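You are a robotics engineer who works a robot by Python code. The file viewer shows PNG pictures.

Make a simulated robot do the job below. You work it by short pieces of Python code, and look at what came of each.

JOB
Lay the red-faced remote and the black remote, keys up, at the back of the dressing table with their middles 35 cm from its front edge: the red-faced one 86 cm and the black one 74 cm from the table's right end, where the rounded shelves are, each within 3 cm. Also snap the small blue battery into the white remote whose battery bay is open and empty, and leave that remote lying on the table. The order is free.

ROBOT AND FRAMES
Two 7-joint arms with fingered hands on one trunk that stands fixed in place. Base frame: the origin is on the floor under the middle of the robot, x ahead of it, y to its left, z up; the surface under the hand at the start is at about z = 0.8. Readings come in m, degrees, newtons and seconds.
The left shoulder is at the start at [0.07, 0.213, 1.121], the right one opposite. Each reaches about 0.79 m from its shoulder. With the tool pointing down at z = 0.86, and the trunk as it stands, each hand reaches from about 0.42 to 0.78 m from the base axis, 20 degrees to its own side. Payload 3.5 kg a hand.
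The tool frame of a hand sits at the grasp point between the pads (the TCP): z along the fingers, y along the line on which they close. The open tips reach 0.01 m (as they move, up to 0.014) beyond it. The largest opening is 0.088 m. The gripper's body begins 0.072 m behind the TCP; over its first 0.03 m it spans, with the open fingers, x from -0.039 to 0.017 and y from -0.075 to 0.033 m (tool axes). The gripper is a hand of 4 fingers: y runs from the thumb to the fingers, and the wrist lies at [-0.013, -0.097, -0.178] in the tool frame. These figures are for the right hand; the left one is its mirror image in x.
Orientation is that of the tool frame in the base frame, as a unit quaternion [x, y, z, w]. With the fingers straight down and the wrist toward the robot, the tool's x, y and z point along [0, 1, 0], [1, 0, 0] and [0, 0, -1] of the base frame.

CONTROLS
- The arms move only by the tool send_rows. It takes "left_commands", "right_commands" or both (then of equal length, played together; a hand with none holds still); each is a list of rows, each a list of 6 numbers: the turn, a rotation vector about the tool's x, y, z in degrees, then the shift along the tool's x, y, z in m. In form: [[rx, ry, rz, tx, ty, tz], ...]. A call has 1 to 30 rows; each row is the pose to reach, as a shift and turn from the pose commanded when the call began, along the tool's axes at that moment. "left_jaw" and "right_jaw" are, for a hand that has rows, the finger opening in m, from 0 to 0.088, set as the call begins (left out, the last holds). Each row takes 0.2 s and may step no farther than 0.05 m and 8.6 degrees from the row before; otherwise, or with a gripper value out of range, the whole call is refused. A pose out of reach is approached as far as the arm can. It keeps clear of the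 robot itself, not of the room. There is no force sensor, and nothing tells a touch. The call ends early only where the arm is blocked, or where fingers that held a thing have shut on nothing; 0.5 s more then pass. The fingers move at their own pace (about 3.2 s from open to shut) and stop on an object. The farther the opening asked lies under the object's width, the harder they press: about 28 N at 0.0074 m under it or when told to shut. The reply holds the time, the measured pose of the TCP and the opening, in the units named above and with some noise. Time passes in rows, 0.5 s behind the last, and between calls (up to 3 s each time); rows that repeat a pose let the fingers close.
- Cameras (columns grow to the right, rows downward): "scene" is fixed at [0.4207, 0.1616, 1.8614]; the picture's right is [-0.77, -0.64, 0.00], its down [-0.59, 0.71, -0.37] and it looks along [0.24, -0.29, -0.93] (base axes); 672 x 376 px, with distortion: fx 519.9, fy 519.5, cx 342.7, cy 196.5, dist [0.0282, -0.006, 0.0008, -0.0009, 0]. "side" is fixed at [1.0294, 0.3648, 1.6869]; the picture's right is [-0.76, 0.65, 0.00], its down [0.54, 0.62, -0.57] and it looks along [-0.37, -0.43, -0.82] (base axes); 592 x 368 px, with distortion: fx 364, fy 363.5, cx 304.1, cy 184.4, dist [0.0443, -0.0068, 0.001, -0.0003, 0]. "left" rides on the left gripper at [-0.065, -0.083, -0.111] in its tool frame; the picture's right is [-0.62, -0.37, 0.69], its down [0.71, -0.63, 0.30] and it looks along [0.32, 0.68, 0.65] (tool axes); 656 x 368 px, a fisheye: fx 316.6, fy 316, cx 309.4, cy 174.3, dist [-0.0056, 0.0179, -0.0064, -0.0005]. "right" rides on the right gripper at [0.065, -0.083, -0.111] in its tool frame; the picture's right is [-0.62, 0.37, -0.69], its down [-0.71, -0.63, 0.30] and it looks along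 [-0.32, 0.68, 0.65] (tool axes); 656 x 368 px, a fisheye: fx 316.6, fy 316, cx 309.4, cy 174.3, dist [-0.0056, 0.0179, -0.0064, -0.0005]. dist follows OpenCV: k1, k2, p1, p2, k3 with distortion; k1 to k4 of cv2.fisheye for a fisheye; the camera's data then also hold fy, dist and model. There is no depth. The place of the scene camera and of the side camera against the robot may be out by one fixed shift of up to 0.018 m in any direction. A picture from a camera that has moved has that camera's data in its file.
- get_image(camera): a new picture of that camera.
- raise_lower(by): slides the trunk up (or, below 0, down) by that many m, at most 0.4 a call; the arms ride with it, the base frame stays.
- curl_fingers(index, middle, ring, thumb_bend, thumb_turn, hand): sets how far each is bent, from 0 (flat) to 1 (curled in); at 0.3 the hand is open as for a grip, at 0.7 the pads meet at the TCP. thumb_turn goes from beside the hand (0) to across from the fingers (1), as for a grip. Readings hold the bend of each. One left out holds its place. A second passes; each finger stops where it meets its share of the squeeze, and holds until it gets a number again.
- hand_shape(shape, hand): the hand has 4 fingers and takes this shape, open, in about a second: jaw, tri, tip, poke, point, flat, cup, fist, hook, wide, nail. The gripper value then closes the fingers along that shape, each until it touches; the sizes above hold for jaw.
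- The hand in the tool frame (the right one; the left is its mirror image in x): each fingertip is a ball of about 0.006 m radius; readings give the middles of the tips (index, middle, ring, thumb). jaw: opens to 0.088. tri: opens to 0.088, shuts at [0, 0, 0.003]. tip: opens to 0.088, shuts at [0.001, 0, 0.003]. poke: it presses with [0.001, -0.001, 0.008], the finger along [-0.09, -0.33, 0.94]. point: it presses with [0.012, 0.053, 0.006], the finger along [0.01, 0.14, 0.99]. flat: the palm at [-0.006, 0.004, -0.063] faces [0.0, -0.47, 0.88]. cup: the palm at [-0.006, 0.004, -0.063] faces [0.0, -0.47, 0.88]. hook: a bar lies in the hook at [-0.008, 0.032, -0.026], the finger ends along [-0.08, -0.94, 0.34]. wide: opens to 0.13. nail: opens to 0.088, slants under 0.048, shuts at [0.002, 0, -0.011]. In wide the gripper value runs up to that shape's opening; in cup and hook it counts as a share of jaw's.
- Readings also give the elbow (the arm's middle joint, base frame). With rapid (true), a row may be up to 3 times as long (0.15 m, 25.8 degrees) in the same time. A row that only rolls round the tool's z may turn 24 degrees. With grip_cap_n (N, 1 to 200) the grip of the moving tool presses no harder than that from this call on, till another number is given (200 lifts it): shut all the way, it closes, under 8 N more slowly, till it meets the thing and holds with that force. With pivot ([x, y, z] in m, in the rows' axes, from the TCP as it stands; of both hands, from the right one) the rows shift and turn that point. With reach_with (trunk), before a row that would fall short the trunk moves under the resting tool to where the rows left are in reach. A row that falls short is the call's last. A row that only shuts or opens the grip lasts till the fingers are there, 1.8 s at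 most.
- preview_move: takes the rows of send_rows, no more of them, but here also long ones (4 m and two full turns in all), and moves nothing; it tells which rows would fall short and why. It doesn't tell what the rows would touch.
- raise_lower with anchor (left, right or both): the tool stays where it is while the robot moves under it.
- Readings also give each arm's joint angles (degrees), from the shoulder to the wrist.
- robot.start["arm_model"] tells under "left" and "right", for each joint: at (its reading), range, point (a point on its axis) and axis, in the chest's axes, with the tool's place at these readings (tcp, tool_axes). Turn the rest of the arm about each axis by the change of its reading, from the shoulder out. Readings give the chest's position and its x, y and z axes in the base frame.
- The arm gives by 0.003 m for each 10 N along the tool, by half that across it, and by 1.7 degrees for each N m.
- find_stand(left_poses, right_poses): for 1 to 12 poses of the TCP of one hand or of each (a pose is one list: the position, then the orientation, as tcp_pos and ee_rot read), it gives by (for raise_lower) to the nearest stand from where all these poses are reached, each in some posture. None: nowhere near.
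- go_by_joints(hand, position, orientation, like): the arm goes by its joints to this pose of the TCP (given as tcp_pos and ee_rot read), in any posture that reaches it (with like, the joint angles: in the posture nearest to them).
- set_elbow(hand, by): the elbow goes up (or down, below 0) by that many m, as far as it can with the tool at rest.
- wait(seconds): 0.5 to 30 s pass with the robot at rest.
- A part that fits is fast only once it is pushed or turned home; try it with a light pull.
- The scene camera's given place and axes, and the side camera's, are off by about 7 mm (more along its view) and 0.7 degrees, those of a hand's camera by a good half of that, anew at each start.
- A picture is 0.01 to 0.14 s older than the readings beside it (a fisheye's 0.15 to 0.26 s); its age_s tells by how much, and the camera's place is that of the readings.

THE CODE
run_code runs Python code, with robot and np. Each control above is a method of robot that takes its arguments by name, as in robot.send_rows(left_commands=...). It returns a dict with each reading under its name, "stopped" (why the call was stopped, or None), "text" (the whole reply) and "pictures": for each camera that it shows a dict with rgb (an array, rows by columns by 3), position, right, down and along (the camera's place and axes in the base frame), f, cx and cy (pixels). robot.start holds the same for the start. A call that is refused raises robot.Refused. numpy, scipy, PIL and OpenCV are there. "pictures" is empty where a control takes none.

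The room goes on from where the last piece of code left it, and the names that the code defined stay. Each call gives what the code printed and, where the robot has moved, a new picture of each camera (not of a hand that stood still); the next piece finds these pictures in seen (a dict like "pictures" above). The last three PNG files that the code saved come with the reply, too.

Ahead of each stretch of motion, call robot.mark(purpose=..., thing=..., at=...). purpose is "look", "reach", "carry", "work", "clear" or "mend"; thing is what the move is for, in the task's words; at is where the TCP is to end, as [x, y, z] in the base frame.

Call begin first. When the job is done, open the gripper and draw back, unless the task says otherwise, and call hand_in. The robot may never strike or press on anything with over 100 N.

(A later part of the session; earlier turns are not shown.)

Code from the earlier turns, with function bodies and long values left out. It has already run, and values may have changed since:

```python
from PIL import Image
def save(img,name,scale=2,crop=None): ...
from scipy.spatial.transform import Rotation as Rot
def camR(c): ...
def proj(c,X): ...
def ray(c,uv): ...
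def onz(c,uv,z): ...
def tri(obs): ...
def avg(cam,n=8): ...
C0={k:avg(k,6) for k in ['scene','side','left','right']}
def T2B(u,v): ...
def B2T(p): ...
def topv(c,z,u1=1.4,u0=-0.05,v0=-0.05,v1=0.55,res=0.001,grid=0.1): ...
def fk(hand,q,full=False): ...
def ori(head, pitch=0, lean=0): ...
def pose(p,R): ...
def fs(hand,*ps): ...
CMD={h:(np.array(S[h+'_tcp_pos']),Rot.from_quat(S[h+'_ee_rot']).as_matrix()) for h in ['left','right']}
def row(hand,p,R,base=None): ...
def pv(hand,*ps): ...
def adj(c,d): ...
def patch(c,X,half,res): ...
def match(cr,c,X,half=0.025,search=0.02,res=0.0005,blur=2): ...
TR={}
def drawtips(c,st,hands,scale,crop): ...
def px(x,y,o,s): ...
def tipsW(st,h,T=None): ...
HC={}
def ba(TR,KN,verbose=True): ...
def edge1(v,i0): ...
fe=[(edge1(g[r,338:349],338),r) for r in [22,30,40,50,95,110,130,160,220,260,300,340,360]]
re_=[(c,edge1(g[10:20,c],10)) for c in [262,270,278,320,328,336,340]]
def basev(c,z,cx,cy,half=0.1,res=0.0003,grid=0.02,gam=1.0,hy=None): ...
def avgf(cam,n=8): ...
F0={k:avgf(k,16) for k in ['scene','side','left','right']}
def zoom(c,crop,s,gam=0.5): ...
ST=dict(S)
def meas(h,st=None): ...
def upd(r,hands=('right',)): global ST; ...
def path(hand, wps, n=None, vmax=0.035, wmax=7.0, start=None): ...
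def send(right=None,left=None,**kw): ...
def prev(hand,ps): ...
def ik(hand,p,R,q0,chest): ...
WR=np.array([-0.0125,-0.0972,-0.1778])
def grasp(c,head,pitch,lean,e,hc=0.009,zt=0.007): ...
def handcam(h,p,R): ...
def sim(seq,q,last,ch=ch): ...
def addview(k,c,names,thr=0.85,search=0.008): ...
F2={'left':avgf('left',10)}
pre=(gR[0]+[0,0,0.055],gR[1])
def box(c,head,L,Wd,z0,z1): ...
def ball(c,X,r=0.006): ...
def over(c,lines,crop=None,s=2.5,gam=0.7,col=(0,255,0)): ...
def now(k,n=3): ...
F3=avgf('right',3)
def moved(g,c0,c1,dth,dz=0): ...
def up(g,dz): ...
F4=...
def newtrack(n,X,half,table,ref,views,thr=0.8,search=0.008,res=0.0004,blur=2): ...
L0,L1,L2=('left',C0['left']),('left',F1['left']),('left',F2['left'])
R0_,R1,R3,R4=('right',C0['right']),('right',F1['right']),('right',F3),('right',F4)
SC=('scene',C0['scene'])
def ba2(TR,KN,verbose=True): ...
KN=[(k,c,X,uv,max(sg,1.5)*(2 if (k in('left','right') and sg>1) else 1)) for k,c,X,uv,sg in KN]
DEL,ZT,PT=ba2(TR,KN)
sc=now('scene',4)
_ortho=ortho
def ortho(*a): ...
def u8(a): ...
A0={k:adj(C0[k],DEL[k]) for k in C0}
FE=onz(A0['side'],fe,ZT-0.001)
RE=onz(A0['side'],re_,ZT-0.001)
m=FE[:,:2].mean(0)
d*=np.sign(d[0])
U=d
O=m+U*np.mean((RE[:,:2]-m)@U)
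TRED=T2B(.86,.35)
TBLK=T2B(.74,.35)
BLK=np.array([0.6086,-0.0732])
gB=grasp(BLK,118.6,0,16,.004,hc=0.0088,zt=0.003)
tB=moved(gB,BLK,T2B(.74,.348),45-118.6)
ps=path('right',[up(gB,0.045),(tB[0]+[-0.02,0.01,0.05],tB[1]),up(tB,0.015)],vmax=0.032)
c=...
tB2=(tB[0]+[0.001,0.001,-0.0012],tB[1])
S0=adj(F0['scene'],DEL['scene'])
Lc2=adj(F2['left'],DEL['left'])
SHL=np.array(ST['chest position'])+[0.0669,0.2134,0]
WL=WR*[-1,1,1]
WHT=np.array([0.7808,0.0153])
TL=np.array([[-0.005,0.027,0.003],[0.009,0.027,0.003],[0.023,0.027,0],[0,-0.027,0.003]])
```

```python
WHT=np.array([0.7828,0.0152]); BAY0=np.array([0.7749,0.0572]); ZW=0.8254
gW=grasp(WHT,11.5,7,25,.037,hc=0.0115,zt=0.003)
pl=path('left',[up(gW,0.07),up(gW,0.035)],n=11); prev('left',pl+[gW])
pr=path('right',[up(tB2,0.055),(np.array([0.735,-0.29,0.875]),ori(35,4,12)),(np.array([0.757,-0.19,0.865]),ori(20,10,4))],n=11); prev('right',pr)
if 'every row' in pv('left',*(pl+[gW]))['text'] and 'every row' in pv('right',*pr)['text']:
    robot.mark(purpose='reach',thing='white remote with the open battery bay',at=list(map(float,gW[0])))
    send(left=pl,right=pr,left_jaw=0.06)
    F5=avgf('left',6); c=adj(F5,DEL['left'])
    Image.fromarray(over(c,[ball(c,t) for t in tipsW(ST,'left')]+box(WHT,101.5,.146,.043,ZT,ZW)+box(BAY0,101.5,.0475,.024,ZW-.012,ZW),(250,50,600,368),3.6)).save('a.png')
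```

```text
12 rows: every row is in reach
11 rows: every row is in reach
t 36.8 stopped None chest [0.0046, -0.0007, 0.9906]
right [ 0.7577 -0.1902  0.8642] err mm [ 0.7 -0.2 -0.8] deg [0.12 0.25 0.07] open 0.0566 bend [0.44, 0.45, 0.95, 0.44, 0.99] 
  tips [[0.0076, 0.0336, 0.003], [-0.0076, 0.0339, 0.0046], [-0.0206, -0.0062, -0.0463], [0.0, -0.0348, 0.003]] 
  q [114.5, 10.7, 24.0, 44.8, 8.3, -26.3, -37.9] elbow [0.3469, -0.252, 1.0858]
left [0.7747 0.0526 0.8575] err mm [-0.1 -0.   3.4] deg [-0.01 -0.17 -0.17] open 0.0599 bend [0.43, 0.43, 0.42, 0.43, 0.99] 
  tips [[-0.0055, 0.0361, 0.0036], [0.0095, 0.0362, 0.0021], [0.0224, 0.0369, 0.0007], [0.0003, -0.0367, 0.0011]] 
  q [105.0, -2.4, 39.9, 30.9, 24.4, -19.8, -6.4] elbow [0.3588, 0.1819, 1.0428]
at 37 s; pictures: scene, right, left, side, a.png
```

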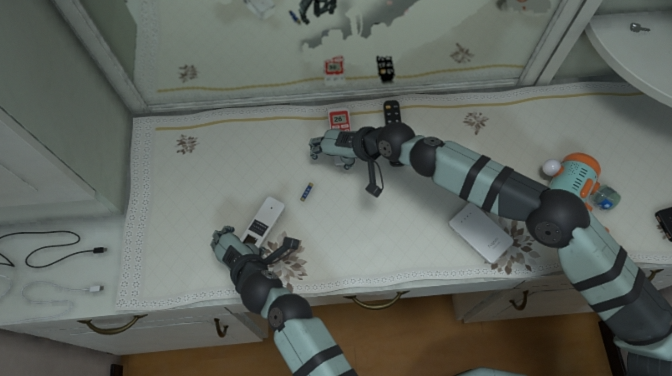

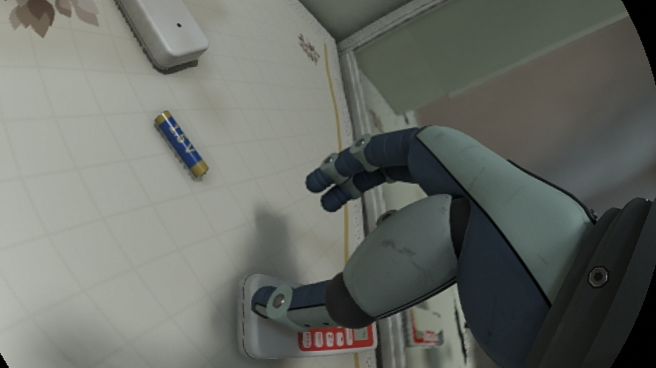

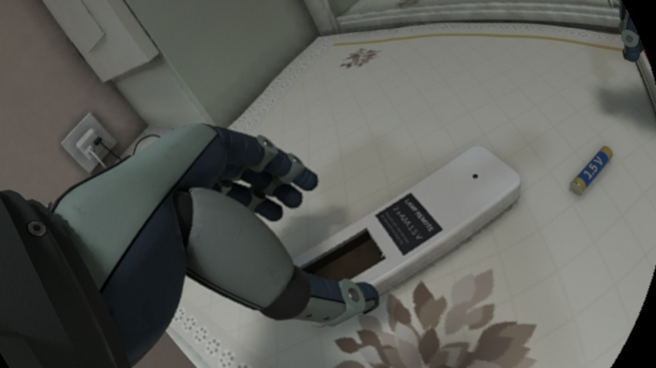

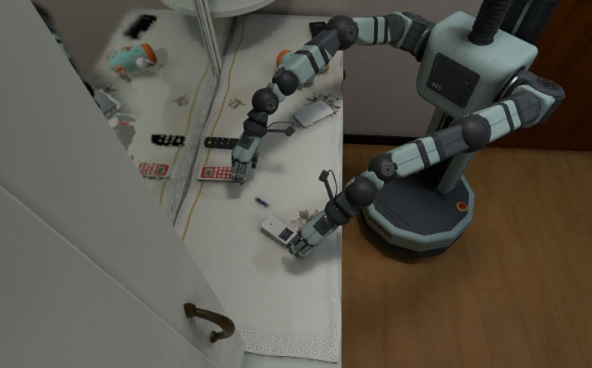

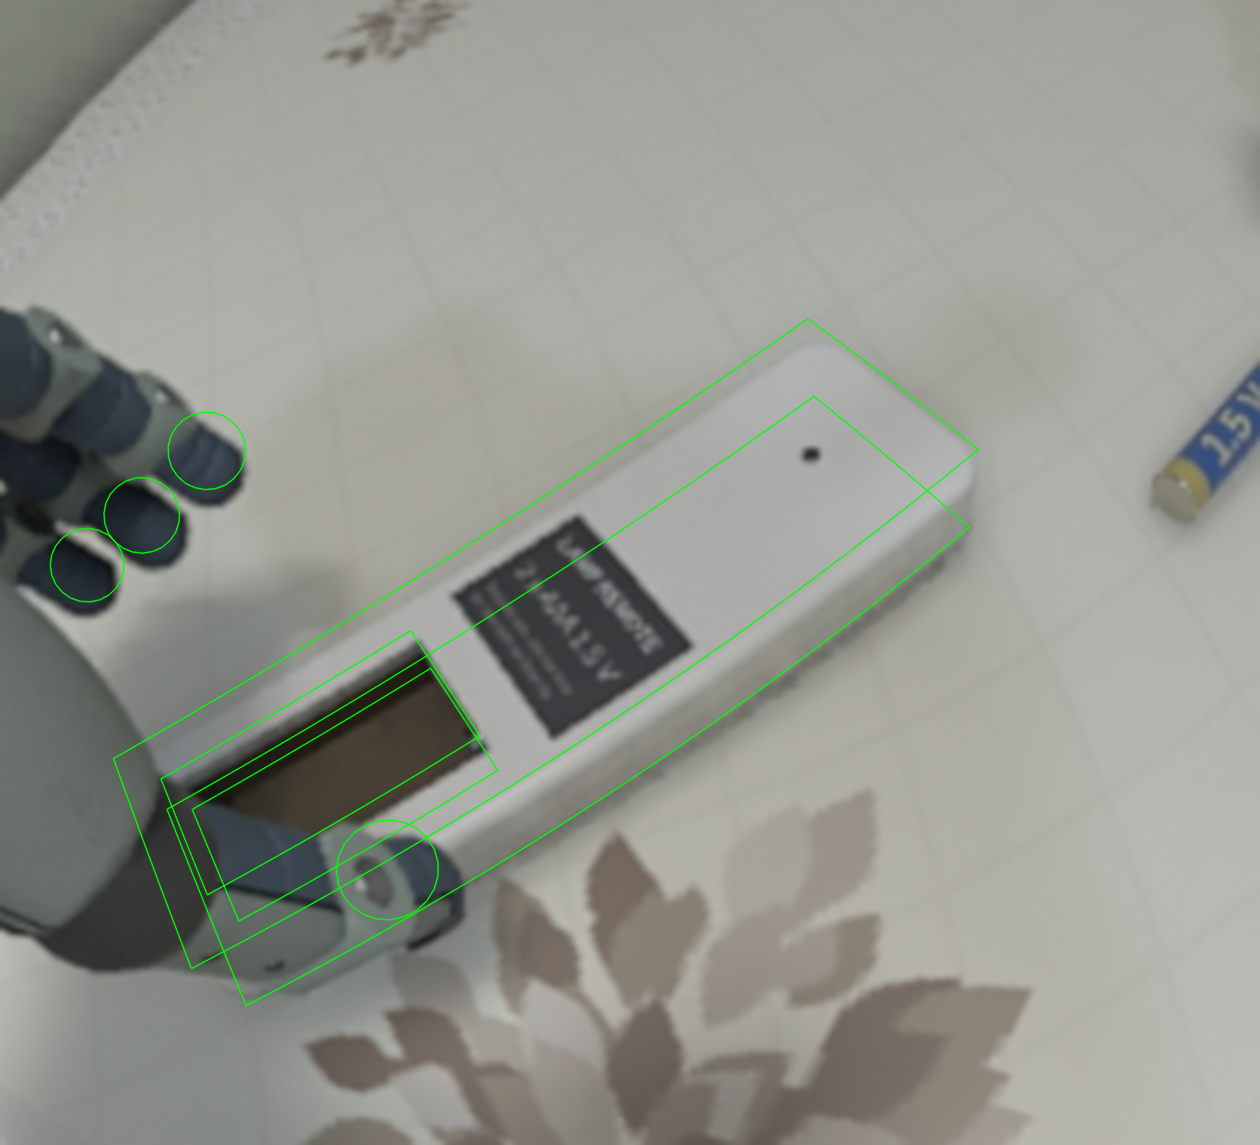

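```python
F6=avgf('right',6)
def tcp_from_cam(h,c):
    R=camR(c)@camR(HC[h]).T; return c['position']-R@HC[h]['position'],R
for h,c,cmd in [('right',F3,pre),('left',F5,CMD['left']),('right',F6,CMD['right']),('left',F2['left'],(np.array([0.7,0.22,0.9]),ori(-30)))]:
    p,R=tcp_from_cam(h,c); print(h,p,(p-cmd[0])*1000,np.degrees(Rot.from_matrix(R@cmd[1].T).as_rotvec()))
print(tcp_from_cam('right',F4)[0],tcp_from_cam('left',seen['left'])[0])
L5=('left',F5); R6=('right',F6)
newtrack('lab2',np.array([0.784,0.0125,ZW]),0.016,0,L5,[L0,L1,SC],search=0.005)
newtrack('dot2',np.array([0.793,-0.0365,ZW]),0.006,0,L5,[L0,R0_,R6,SC],search=0.005)
newtrack('fl5',np.array([0.725,0.0,ZT]),0.018,1,L5,[L0,L1,R0_,SC],search=0.005)
newtrack('fl6',np.array([0.70,-0.008,ZT]),0.012,1,L5,[L0,L1,R0_,R6,SC],search=0.005)
newtrack('fs3',PT['fs1'],0.035,1,SC,[L5,R6],search=0.015,blur=5)
newtrack('bat',np.array([0.766,-0.116,ZT+0.009]),0.008,0,L5,[R6],search=0.005,thr=2)
DEL,ZT,PT=ba2(TR,KN,False); print(PT['lab2'],PT['dot2'])
Image.fromarray(u8(np.hstack([basev(adj(c,DEL[k]+c['E']),ZT+.00525,0.766,-0.116,0.035,0.00015,0.01) for k,c in [SC,L5,R6]]))).save('a.png')
Image.fromarray(np.hstack([zoom(F6,(140,100,220,190),8,.8),zoom(F5,(550,125,630,215),8,.8)])).save('b.png')
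Image.fromarray(u8(np.rot90(basev(adj(F5,DEL['left']+F5['E']),ZW,0.784,0.0125,0.022,0.00006,0,0.6)))).save('c.png')
```

```text
right [ 0.5774 -0.2145  0.8758] [ 0.3935  0.9274 -1.0487] [ 0.2509 -0.0363 -0.2475]
left [0.7733 0.0536 0.8556] [-1.5518  0.9284  1.4804] [ 0.1149 -0.0767 -0.0585]
right [ 0.7567 -0.1884  0.8636] [-0.3242  1.6426 -1.3871] [0.2119 0.2341 0.204 ]
left [0.701  0.2211 0.9008] [0.9889 1.1281 0.771 ] [ 0.2565 -0.1453  0.1314]
[ 0.6018 -0.074   0.8653] [0.7733 0.0536 0.8556]
lab2 [(0.98, [-0.7, -0.9]), (0.98, [-1.7, -0.3]), (0.98, [-0.9, -0.7])]
dot2 [(0.93, [-0.7, -1.1]), (0.91, [0.8, 0.1]), (0.99, [1.4, 2.3]), (0.95, [-0.7, -1.0])]
fl5 [(0.93, [-0.6, -0.7]), (0.94, [-1.7, -0.1]), (0.93, [0.7, 0.1]), (0.93, [-0.7, -0.4])]
fl6 [(0, None), (0, None), (0, None), (0, None), (0, None)]
fs3 [(0.99, [1.0, 2.0]), (0.99, [-1.4, 0.2])]
bat [(0.85, [1.2, 1.5])]
scene [-12.1131   0.4054  16.5798] [-0.0237  0.1908 -0.2709] sd [4.7 4.5 2. ]
side [ 3.0878 13.1072  6.1151] [0.4159 0.0569 0.2931] sd [5.  5.4 4.4]
left [-0.2968  0.5383  0.1306] [0.1491 0.0493 0.201 ] sd [0.6 0.7 0.8]
right [-4.6878 -1.6361  4.5612] [0.    0.231 0.044] sd [0.7 0.5 0.7]
z 0.8044910088882663 0.0008966435926877872 rms 0.3855639967819979
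scene [ 0.  0. -0.] [ 0. -0.  0.] [0.1 0.1 0.1 0.  0.  0.1 0.1 0.1 0.2 0.1 0.  0.1 0.1 0.  0.  0.1 0.  0.1 0.1 0.1 0.1]
side [-0. -0.  0.] [-0.  0. -0.] [0.1 0.  0.1 0.1 0.1 0.  0.1 0.4 0.1 0.1 0.1 0.2]
left [ 0.1  0.1 -0.2] [0.04 0.03 0.03] [0.1 0.  0.1 0.2 0.1 0.1 0.1 0.3 0.1 0.2 0.1 0.1 0.1 0.1 0.1 0.1 0.1 0.3 0.1]
right [-0.1 -0.  -0.1] [0.05 0.01 0.  ] [0.2 0.2 0.1 0.1 0.3 1.2 0.7 0.1 0.  0.1 0.6 0.1 0.4 0.3 0.2 0.1 0.1 0.5 0.2 0.2]
left [-0.4 -0.3 -0.3] [-0.05  0.08 -0.07] [0.1 0.1 0.1 0.1 0.9 0.2 0.1 0.3 0.1 0.3 0.2 0.1 0.1]
left [-0.1 -0.  -0. ] [0.   0.04 0.  ] [0.1 0.  0.1 0. ]
right [-0.2 -0.3 -0.2] [-0.1   0.08 -0.03] [0.  0.1 0.1 0.3 0.3 0.1 0.1]
right [ 0.1  0.2 -0. ] [ 0.01 -0.01  0.06] [0.1 0.2]
right [0.1 0.1 0.2] [ 0.04 -0.02 -0.04] [0.2 0.3]
left [ 0.3 -0.   0.4] [-0.01 -0.14  0.  ] [0.1 0.1 0.1 0.2]
right [0.1 0.  0.2] [ 0.02 -0.06 -0.02] [0.1 0.2]
[[-1.2, 0.6], [-0.3, -0.3], [0.1, 0.5], [-2.5, 0.4], [-0.1, 0.1], [-0.6, -0.7], [-1.1, -0.3], [-0.7, -1.1], [0.7, 0.3], [0.6, 0.4], [0.1, 0.9], [-0.6, 0.9]]
[0.7857 0.0123 0.825 ] [ 0.7953 -0.0373  0.8244]
at 37 s; pictures: a.png, b.png, c.png
```

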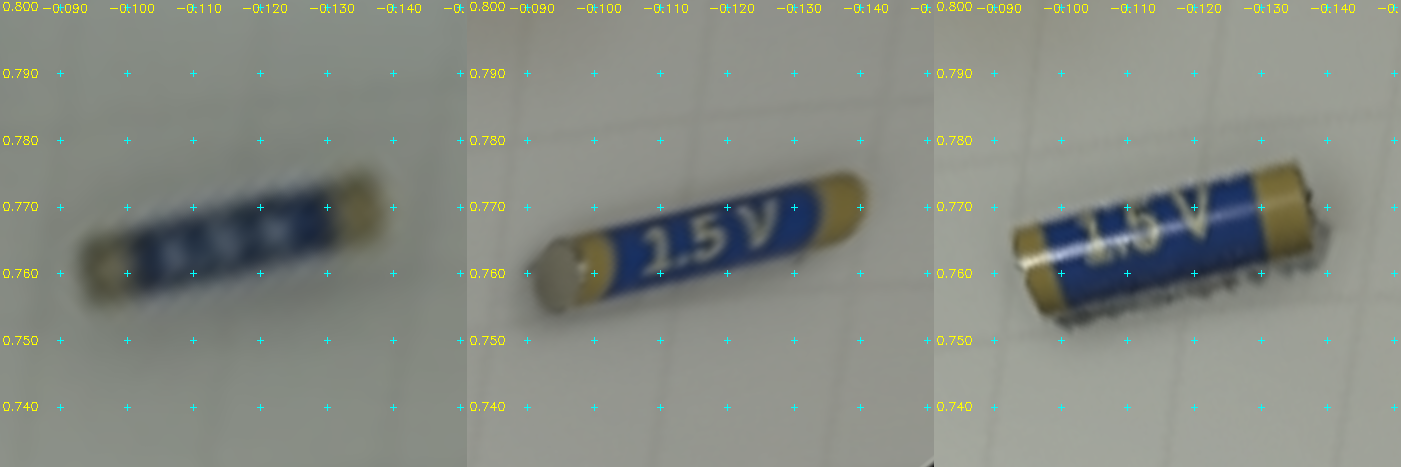

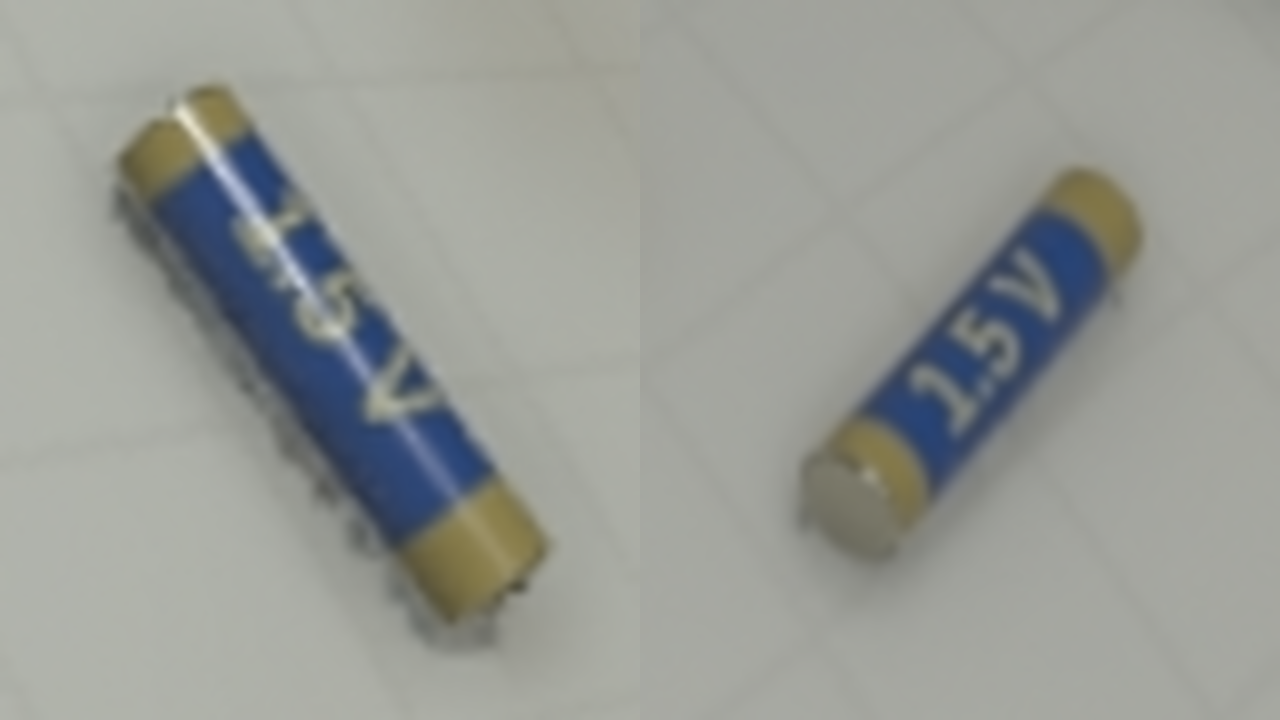

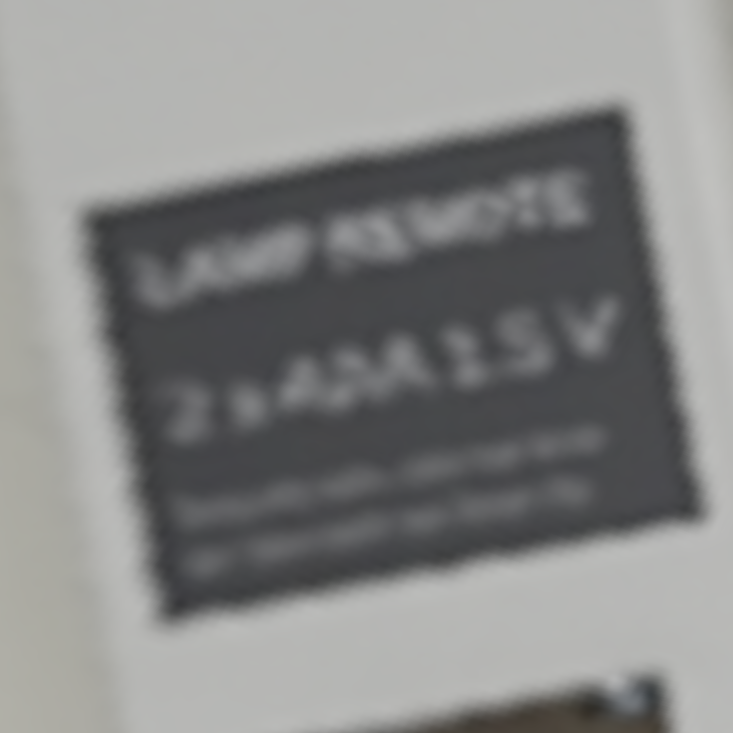

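```python
WHT=np.array([0.7828,0.0152]); ZW=0.8249
gW=grasp(WHT,11.5,7,25,.037,hc=0.0105,zt=0.003); gW=(gW[0]+[0.001,-0.0005,0],gW[1])
send(left=path('left',[gW],n=4))
send(left=[gW],left_jaw=0.032,grip_cap_n=10)
print(tcp_from_cam('left',robot.get_image(camera='left')['pictures']['left'])[0]-gW[0],tipsW(ST,'left'))
WHT1=WHT+0.042*np.array([-0.98,-0.2])
tW=moved(gW,WHT,WHT1,8,0.0005)
if 0.034<ST['left_opening']<0.046:
    robot.mark(purpose='carry',thing='white remote with the open battery bay',at=list(map(float,tW[0])))
    send(left=path('left',[tW],n=5))
F7=avgf('left',6); Image.fromarray(zoom(F7,(270,130,480,330),6,0.55)).save('a.png')
```

```text
t 38.1 stopped None chest [0.0047, -0.0007, 0.9906]
left [0.7751 0.052  0.8209] err mm [-0.7 -0.1  3.2] deg [-0.01 -0.17 -0.17] open 0.0599 bend [0.43, 0.43, 0.42, 0.43, 0.99] 
  tips [[-0.0055, 0.0361, 0.0036], [0.0095, 0.0362, 0.0021], [0.0224, 0.0369, 0.0007], [0.0003, -0.0367, 0.0011]] 
  q [101.1, -2.4, 39.4, 30.5, 21.9, -17.0, -6.3] elbow [0.3607, 0.1844, 1.0259]
t 39.6 stopped None chest [0.0047, -0.0007, 0.9906]
left [0.7751 0.0522 0.8207] err mm [-0.7  0.1  3. ] deg [-0.01 -0.17 -0.17] open 0.0392 bend [0.52, 0.53, 0.54, 0.53, 1.0] 
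  tips [[-0.0043, 0.0248, 0.0028], [0.0096, 0.0251, 0.0024], [0.0223, 0.0242, 0.0002], [-0.0009, -0.0274, 0.0024]] 
  q [101.0, -2.5, 39.4, 30.4, 22.0, -17.1, -6.3] elbow [0.3607, 0.1844, 1.0259]
[-0.0008  0.0011  0.0016] [[0.8003 0.0521 0.8231]
 [0.7988 0.0648 0.8176]
 [0.7959 0.0769 0.8142]
 [0.749  0.0451 0.8155]]
t 41.6 stopped None chest [0.0042, -0.0005, 0.9887]
left [0.7275 0.0418 0.82  ] err mm [-2.1 -0.6  1.8] deg [ 0.21 -0.32 -0.  ] open 0.0387 bend [0.52, 0.53, 0.53, 0.53, 1.0] 
  tips [[-0.0043, 0.0248, 0.0028], [0.0096, 0.0251, 0.0024], [0.0234, 0.0246, -0.0001], [0.0004, -0.0281, 0.0027]] 
  q [110.1, 4.3, 47.8, 58.9, 33.9, 4.2, 1.8] elbow [0.3542, 0.2137, 1.0721]
at 42 s; pictures: scene, left, side, a.png
```

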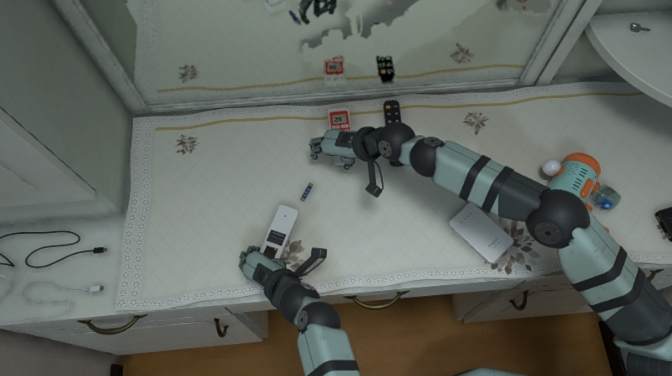

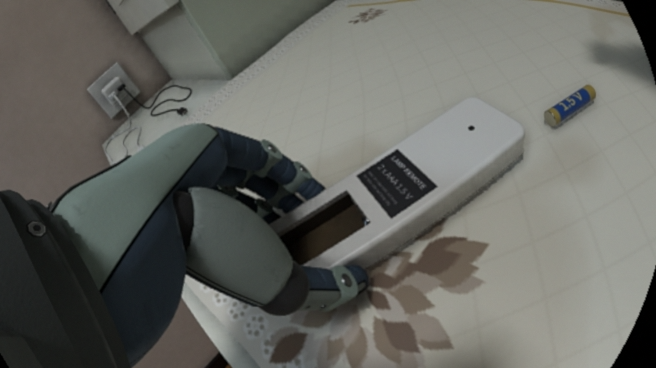

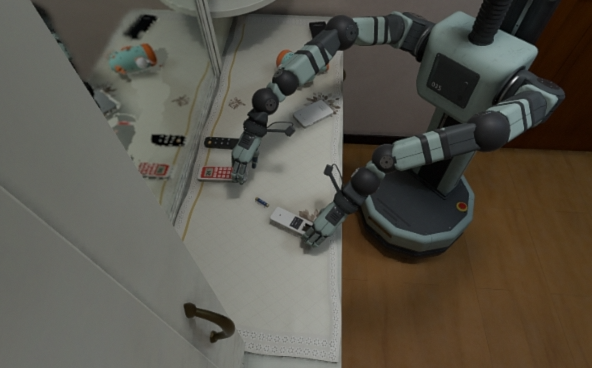

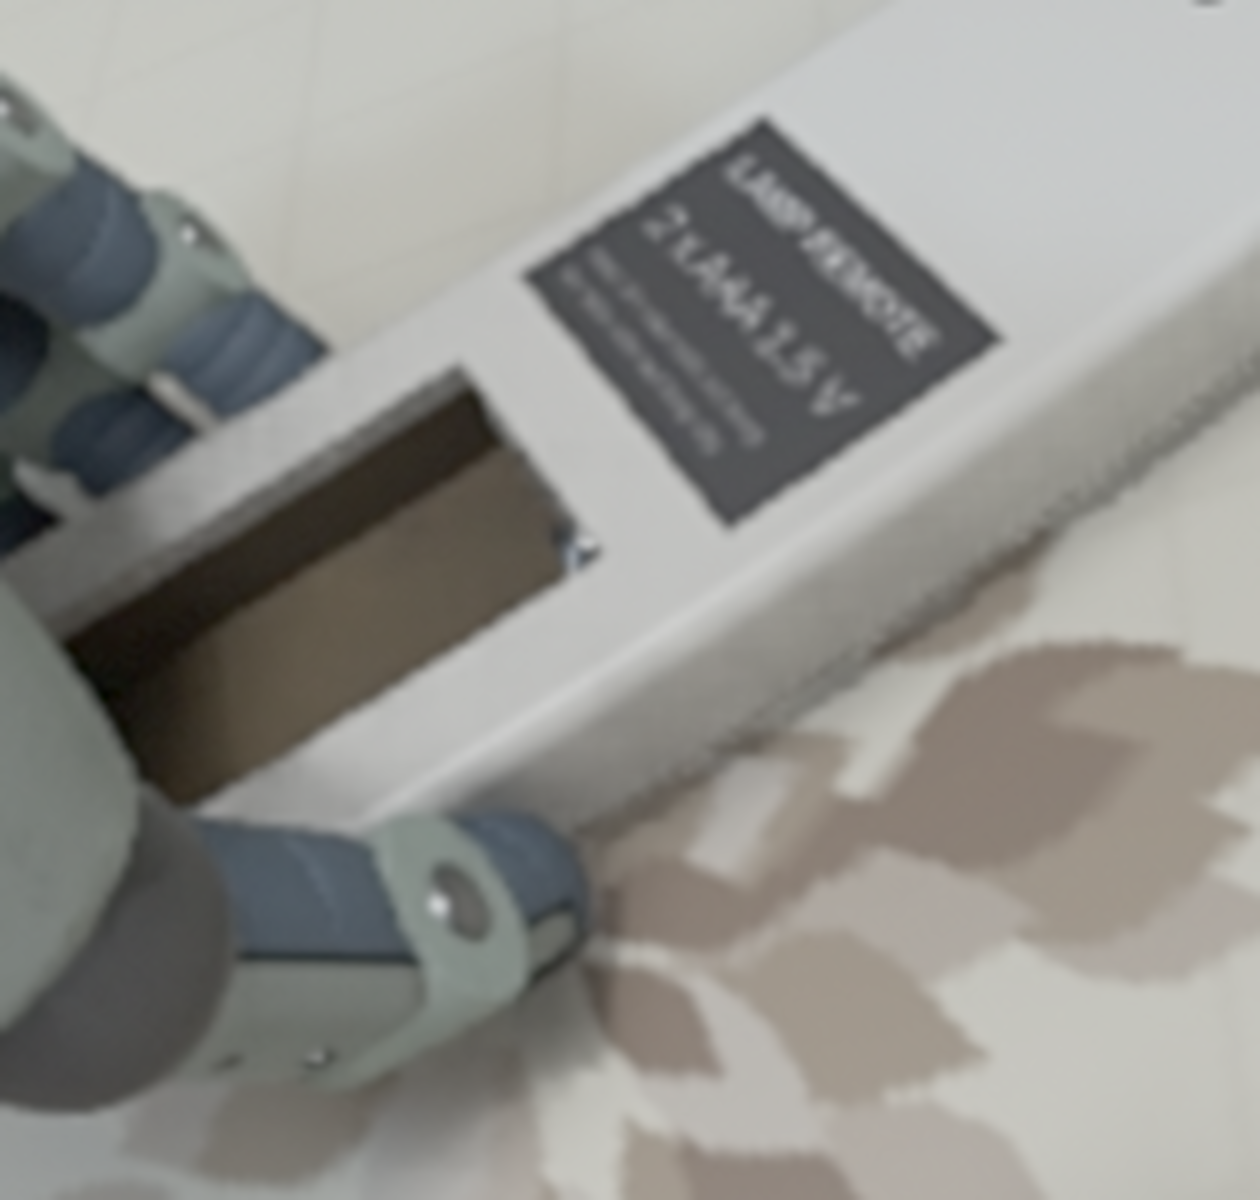

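```python
B1=np.array([0.732,0.049,0.83]); out=[]
RC=np.array([0.614,0.08,0.912])
for x in np.arange(0.70,0.79,0.01):
  for y in np.arange(0.14,0.25,0.01):
    for z in [0.85,0.87]:
      for hd in [-40,-30,-20,-10,0]:
        for pt in [0,10,20]:
          for l in [0,12,25]:
            p=np.array([x,y,z]);R=ori(hd,pt,l)
            w=np.linalg.norm(p+R@WL-SHL)
            if w>0.575: continue
            cp=p+R@HC['left']['position']; tp=p+R@[-0.005,0.036,0.003]
            if np.linalg.norm(cp-RC)<0.11 or np.linalg.norm(tp-B1)<0.095: continue
            c=handcam('left',p,R); uv=proj(c,B1)
            if not(340<uv[0]<580 and 60<uv[1]<260): continue
            d=cp-B1; out.append((np.linalg.norm(d)+0.001*abs(np.degrees(np.arctan2(d[1],d[0]))-109.5),np.linalg.norm(d),np.degrees(np.arctan2(d[1],d[0])),x,y,z,hd,pt,l,*uv,w))
out.sort(); print(np.array(out[:12]))
```

```text
[[  0.2096   0.1974 121.6844   0.77     0.21     0.85   -10.      20.      12.     576.559   62.9797   0.5644]
 [  0.2106   0.1995 120.6345   0.76     0.19     0.85     0.      10.      25.     564.1606 144.0931   0.5696]
 [  0.2133   0.2007 122.0387   0.74     0.21     0.85     0.       0.      12.     561.8532  66.1009   0.5743]
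 [  0.2139   0.1987 124.6647   0.74     0.17     0.85     0.       0.      25.     514.3988 143.4634   0.5735]
 [  0.2153   0.206  118.7864   0.76     0.2      0.85     0.      10.      25.     573.1521 135.7406   0.5708]
 [  0.2163   0.2016 124.1674   0.76     0.2      0.85     0.      20.      25.     578.0473 131.2436   0.5498]
 [  0.2164   0.2023 123.5937   0.77     0.2      0.87   -10.      20.      12.     577.3722 102.1493   0.5631]
 [  0.217    0.202  124.528    0.76     0.21     0.85   -10.      20.      12.     561.9423  61.2546   0.5545]
 [  0.2172   0.2043 122.3401   0.74     0.18     0.85     0.       0.      25.     524.8105 135.3031   0.5743]
 [  0.2172   0.2027 123.9954   0.76     0.18     0.85   -10.      20.      25.     532.3519 132.9876   0.5674]
 [  0.2173   0.2015 125.211    0.75     0.2      0.85   -10.      10.      12.     536.1362  65.9247   0.5668]
 [  0.2174   0.2018 125.0456   0.76     0.17     0.87     0.      10.      25.     541.3025 186.2909   0.5679]]
at 42 s; pictures: none, as the robot has not moved
```

```python
BAT=np.array([0.7653,-0.1158])
gb=grasp(BAT,13.8,10,0,-0.002,.006,-.009)
robot.mark(purpose='reach',thing='small blue battery',at=list(map(float,gb[0])))
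r=robot.hand_shape(shape='nail',hand='right'); upd(r)
park=(np.array([0.755,0.205,0.86]),ori(-3,10,22))
pl=[CMD['left']]*3+path('left',[up(tW,0.05),park],n=8); prev('left',pl)
pr=path('right',[up(gb,0.06),up(gb,0.025)],n=11); prev('right',pr+[gb])
if 'every row' in pv('left',*pl)['text'] and 'every row' in pv('right',*pr)['text']:
    send(left=pl,right=pr,left_jaw=0.06,right_jaw=0.022)
    F8=avgf('right',6); F9=avgf('left',8)
    def tipsC(h,c): p,R=tcp_from_cam(h,c); return p+np.array(ST[h+'_fingertips'])@R.T
    c=adj(F8,DEL['right']); T=tipsC('right',F8); print(T,tcp_from_cam('right',F8)[0]-CMD['right'][0])
    Image.fromarray(over(c,[ball(c,t) for t in T],(200,130,420,330),6)).save('a.png')
    Image.fromarray(zoom(F9,(480,20,640,200),7,0.6)).save('b.png')
```

```text
t 42.5 stopped None chest [0.0041, -0.0004, 0.9887]
right [ 0.7576 -0.1902  0.8642] err mm [ 0.6 -0.2 -0.8] deg [0.12 0.25 0.07] open 0.0834 bend [0.3, 0.9, 0.95, 0.33, 0.98] 
  tips [[0.0009, 0.0503, 0.0015], [-0.0077, -0.0033, -0.0362], [-0.0206, -0.0062, -0.0463], [-0.0009, -0.0497, 0.0011]] 
  q [114.4, 10.7, 24.0, 44.6, 8.3, -26.4, -37.9] elbow [0.3469, -0.252, 1.0858]
11 rows: every row is in reach
12 rows: every row is in reach
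t 46.0 stopped None chest [0.0041, -0.0006, 0.99]
right [ 0.7673 -0.1157  0.8258] err mm [ 0.   1.7 -0.8] deg [-0.32  0.07  0.04] open 0.0224 bend [0.71, 0.93, 0.95, 0.5, 1.0] 
  tips [[0.0019, 0.0166, -0.0113], [-0.0069, -0.0035, -0.04], [-0.0205, -0.006, -0.0458], [0.0016, -0.0176, -0.0111]] 
  q [107.0, 1.0, 26.1, 36.8, 13.6, -23.2, -28.8] elbow [0.3619, -0.2058, 1.0505]
left [0.7564 0.2027 0.8638] err mm [ 1.4 -2.3  3.8] deg [-0.01 -0.22 -0.23] open 0.0614 bend [0.43, 0.43, 0.42, 0.42, 0.99] 
  tips [[-0.005, 0.036, 0.0043], [0.0092, 0.0363, 0.0026], [0.0234, 0.0366, 0.0002], [0.0004, -0.0376, 0.003]] 
  q [109.4, 21.0, 38.9, 43.5, 9.1, -27.9, -26.7] elbow [0.3431, 0.3017, 1.0628]
[[ 0.7797 -0.109   0.8386]
 [ 0.7578 -0.1234  0.8635]
 [ 0.7577 -0.1374  0.8688]
 [ 0.7471 -0.1174  0.8325]] [-0.0011  0.003  -0.002 ]
at 46 s; pictures: scene, right, left, side, a.png, b.png
```

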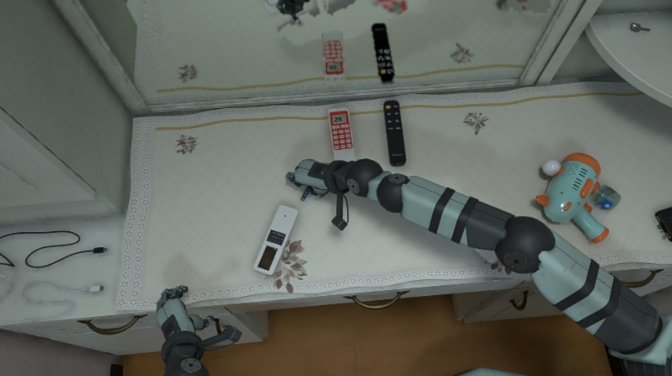

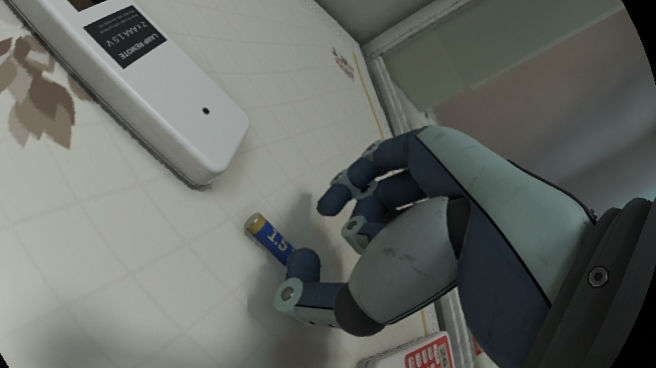

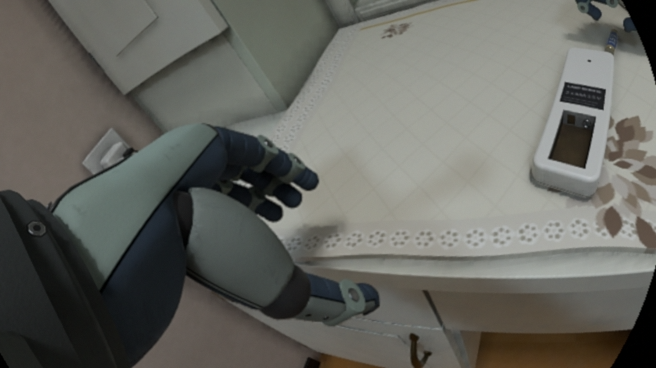

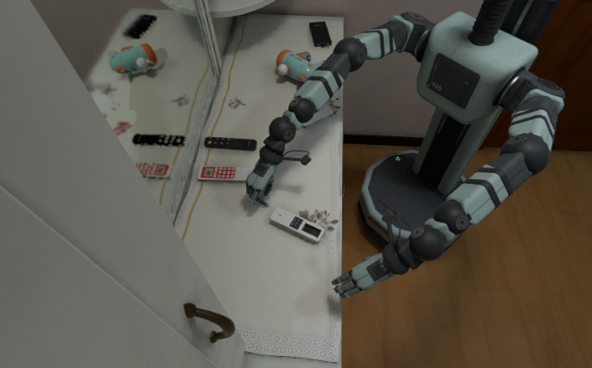

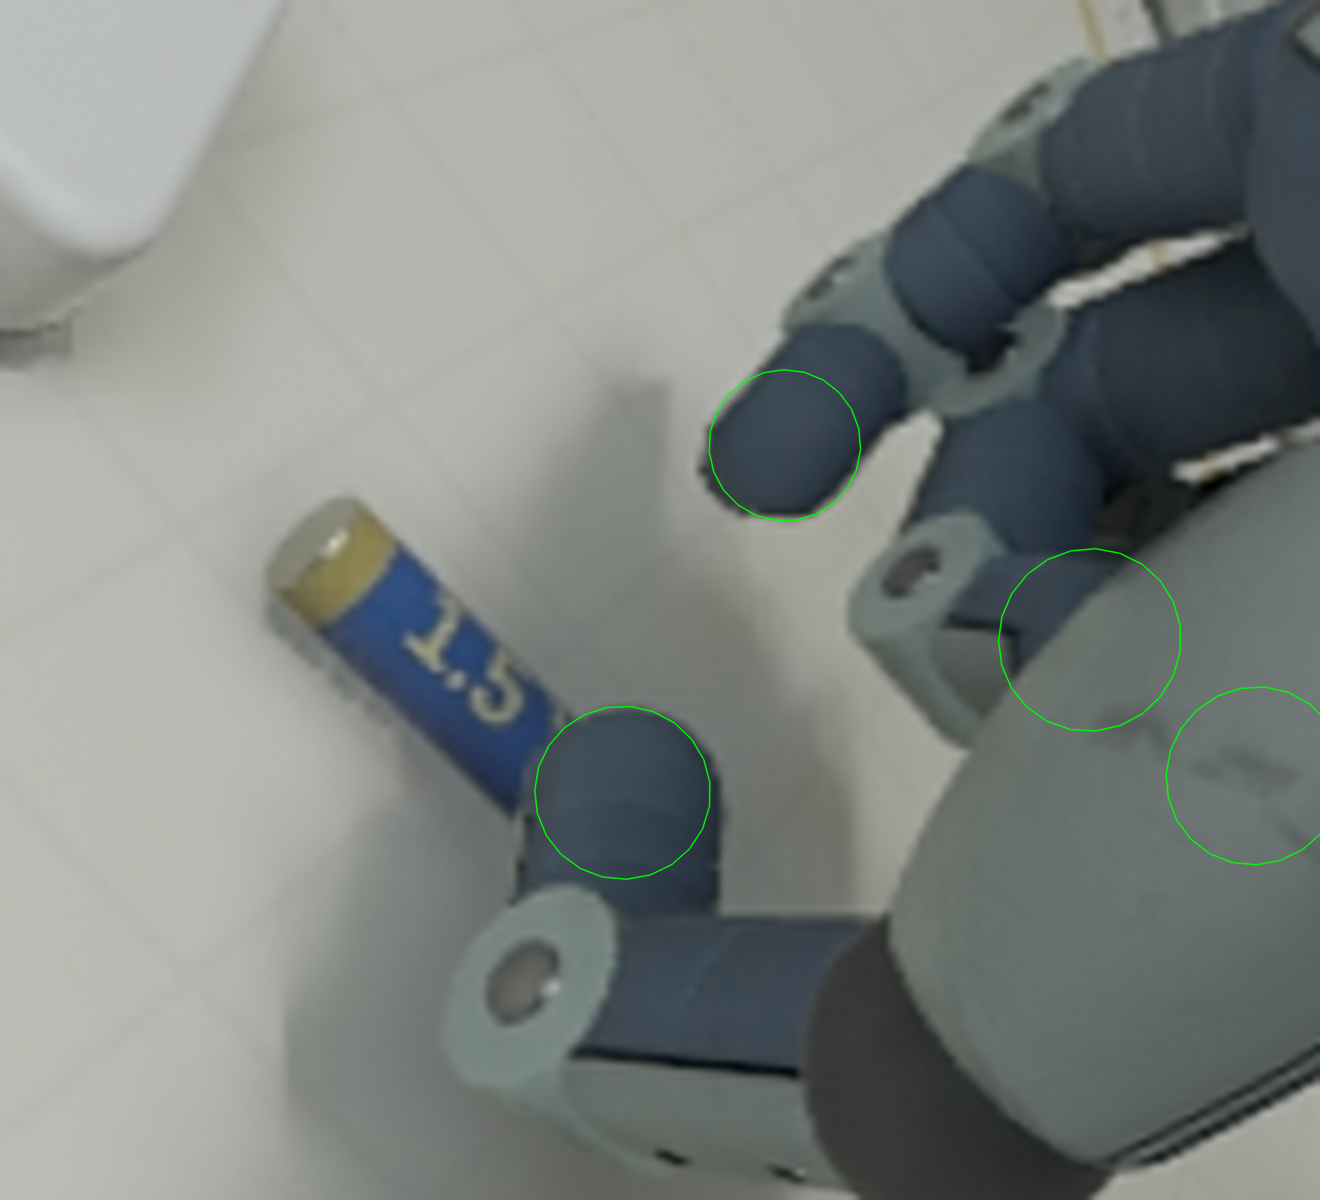

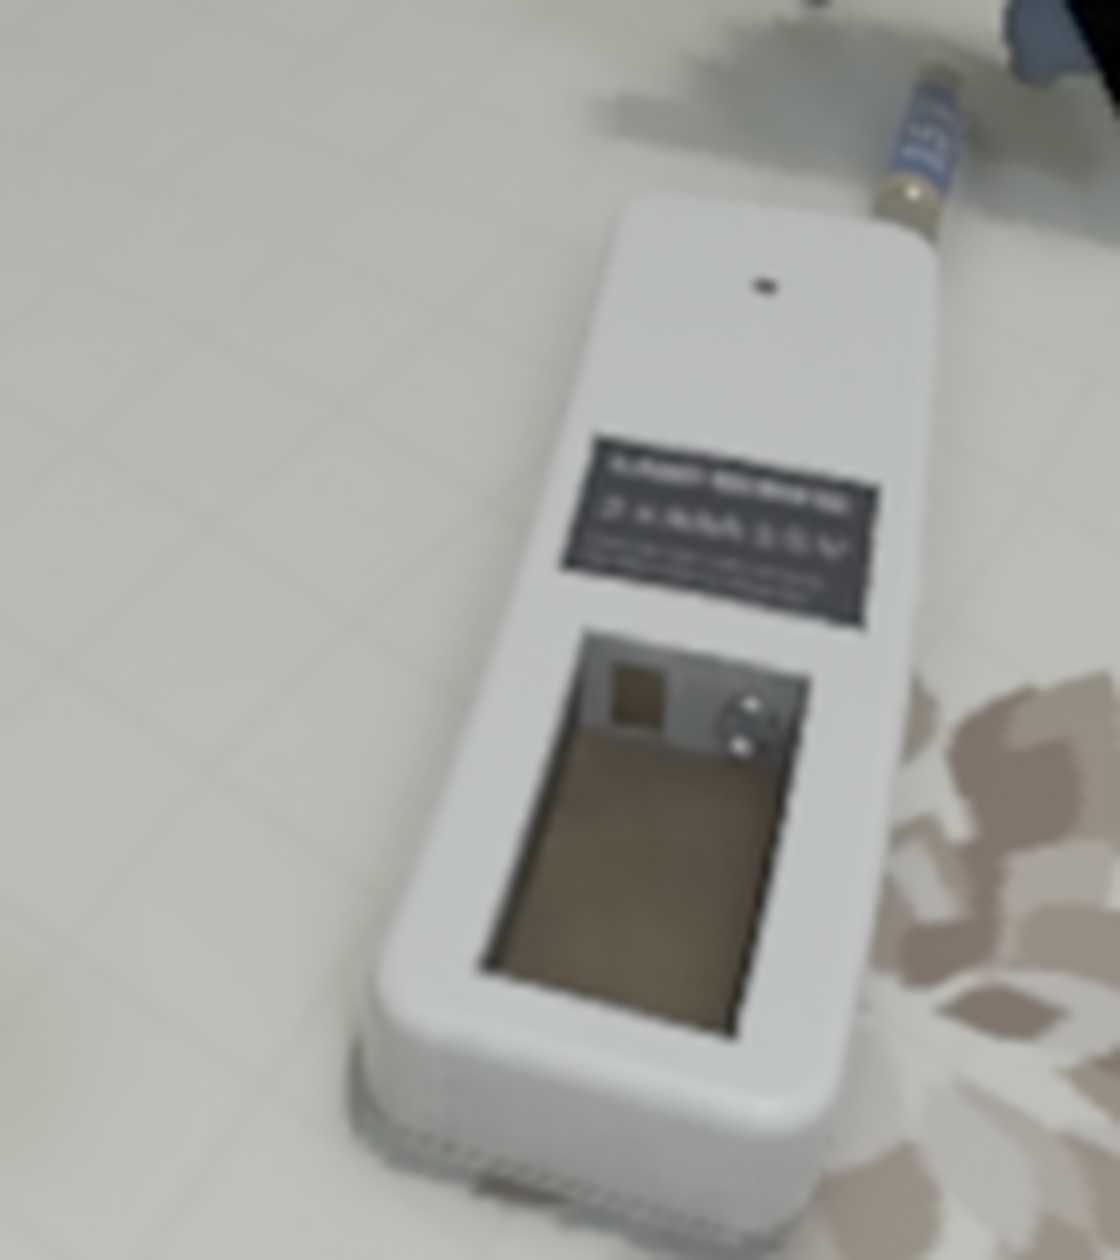

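```python
hc=adj(HC['right'],DEL['right'])
def onx(uv,x):
    r=ray(hc,uv)[0]; return hc['position']+r*(x-hc['position'][0])/r[0]
for x in [0.009,0.0105]: print('thumb knuckle',onx(px(523,985,(200,130),6),x),'index knuckle',onx(px(830,278,(200,130),6),x),onx(px(1025,108,(200,130),6),x))
cl=adj(F9,DEL['left']); cr=adj(F8,DEL['right']); Fs=avgf('scene',6); cs=adj(Fs,DEL['scene'])
print('bay corners',onz(cl,[px(*p,(480,20),7) for p in [(584,631),(811,677),(738,1041),(477,970)]],ZW))
Image.fromarray(u8(np.vstack([basev(c,ZW,0.735,0.005,0.04,0.00017,0.01,0.7,0.09) for c in [cs,cl,cr]]))).save('a.png')
Image.fromarray(over(cl,[ball(cl,t) for t in T],(550,0,656,70),12)).save('b.png')
def cyl(c,X,ax,L=0.0435,r=0.00525):
    ax=np.asarray(ax,float); ax=ax/np.linalg.norm(ax); e1=np.cross(ax,X-c['position']); e1/=np.linalg.norm(e1); e2=np.cross(ax,e1); an=np.linspace(0,2*np.pi,30)[:,None]
    ring=r*(np.cos(an)*e1+np.sin(an)*e2); t=np.linspace(-L/2,L/2,12)[:,None]
    return [X+ax*L/2+ring,X-ax*L/2+ring,X+t*ax+r*e1,X+t*ax-r*e1]
def hv(a): return np.array([np.cos(np.radians(a)),np.sin(np.radians(a)),0])
Image.fromarray(over(cr,cyl(cr,np.r_[BAT,ZT+.00525],hv(103.8)),(230,190,350,300),8)).save('c.png')
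```

```text
thumb knuckle [ 0.009  -0.0389 -0.0213] index knuckle [ 0.009   0.0265 -0.0176] [ 0.009   0.0407 -0.0328]
thumb knuckle [ 0.0105 -0.0399 -0.0235] index knuckle [ 0.0105  0.0237 -0.0199] [ 0.0105  0.0376 -0.0347]
bay corners [[0.7461 0.0273 0.8249]
 [0.7235 0.0185 0.8249]
 [0.7063 0.0633 0.8249]
 [0.7292 0.072  0.8249]]
at 46 s; pictures: a.png, b.png, c.png
```

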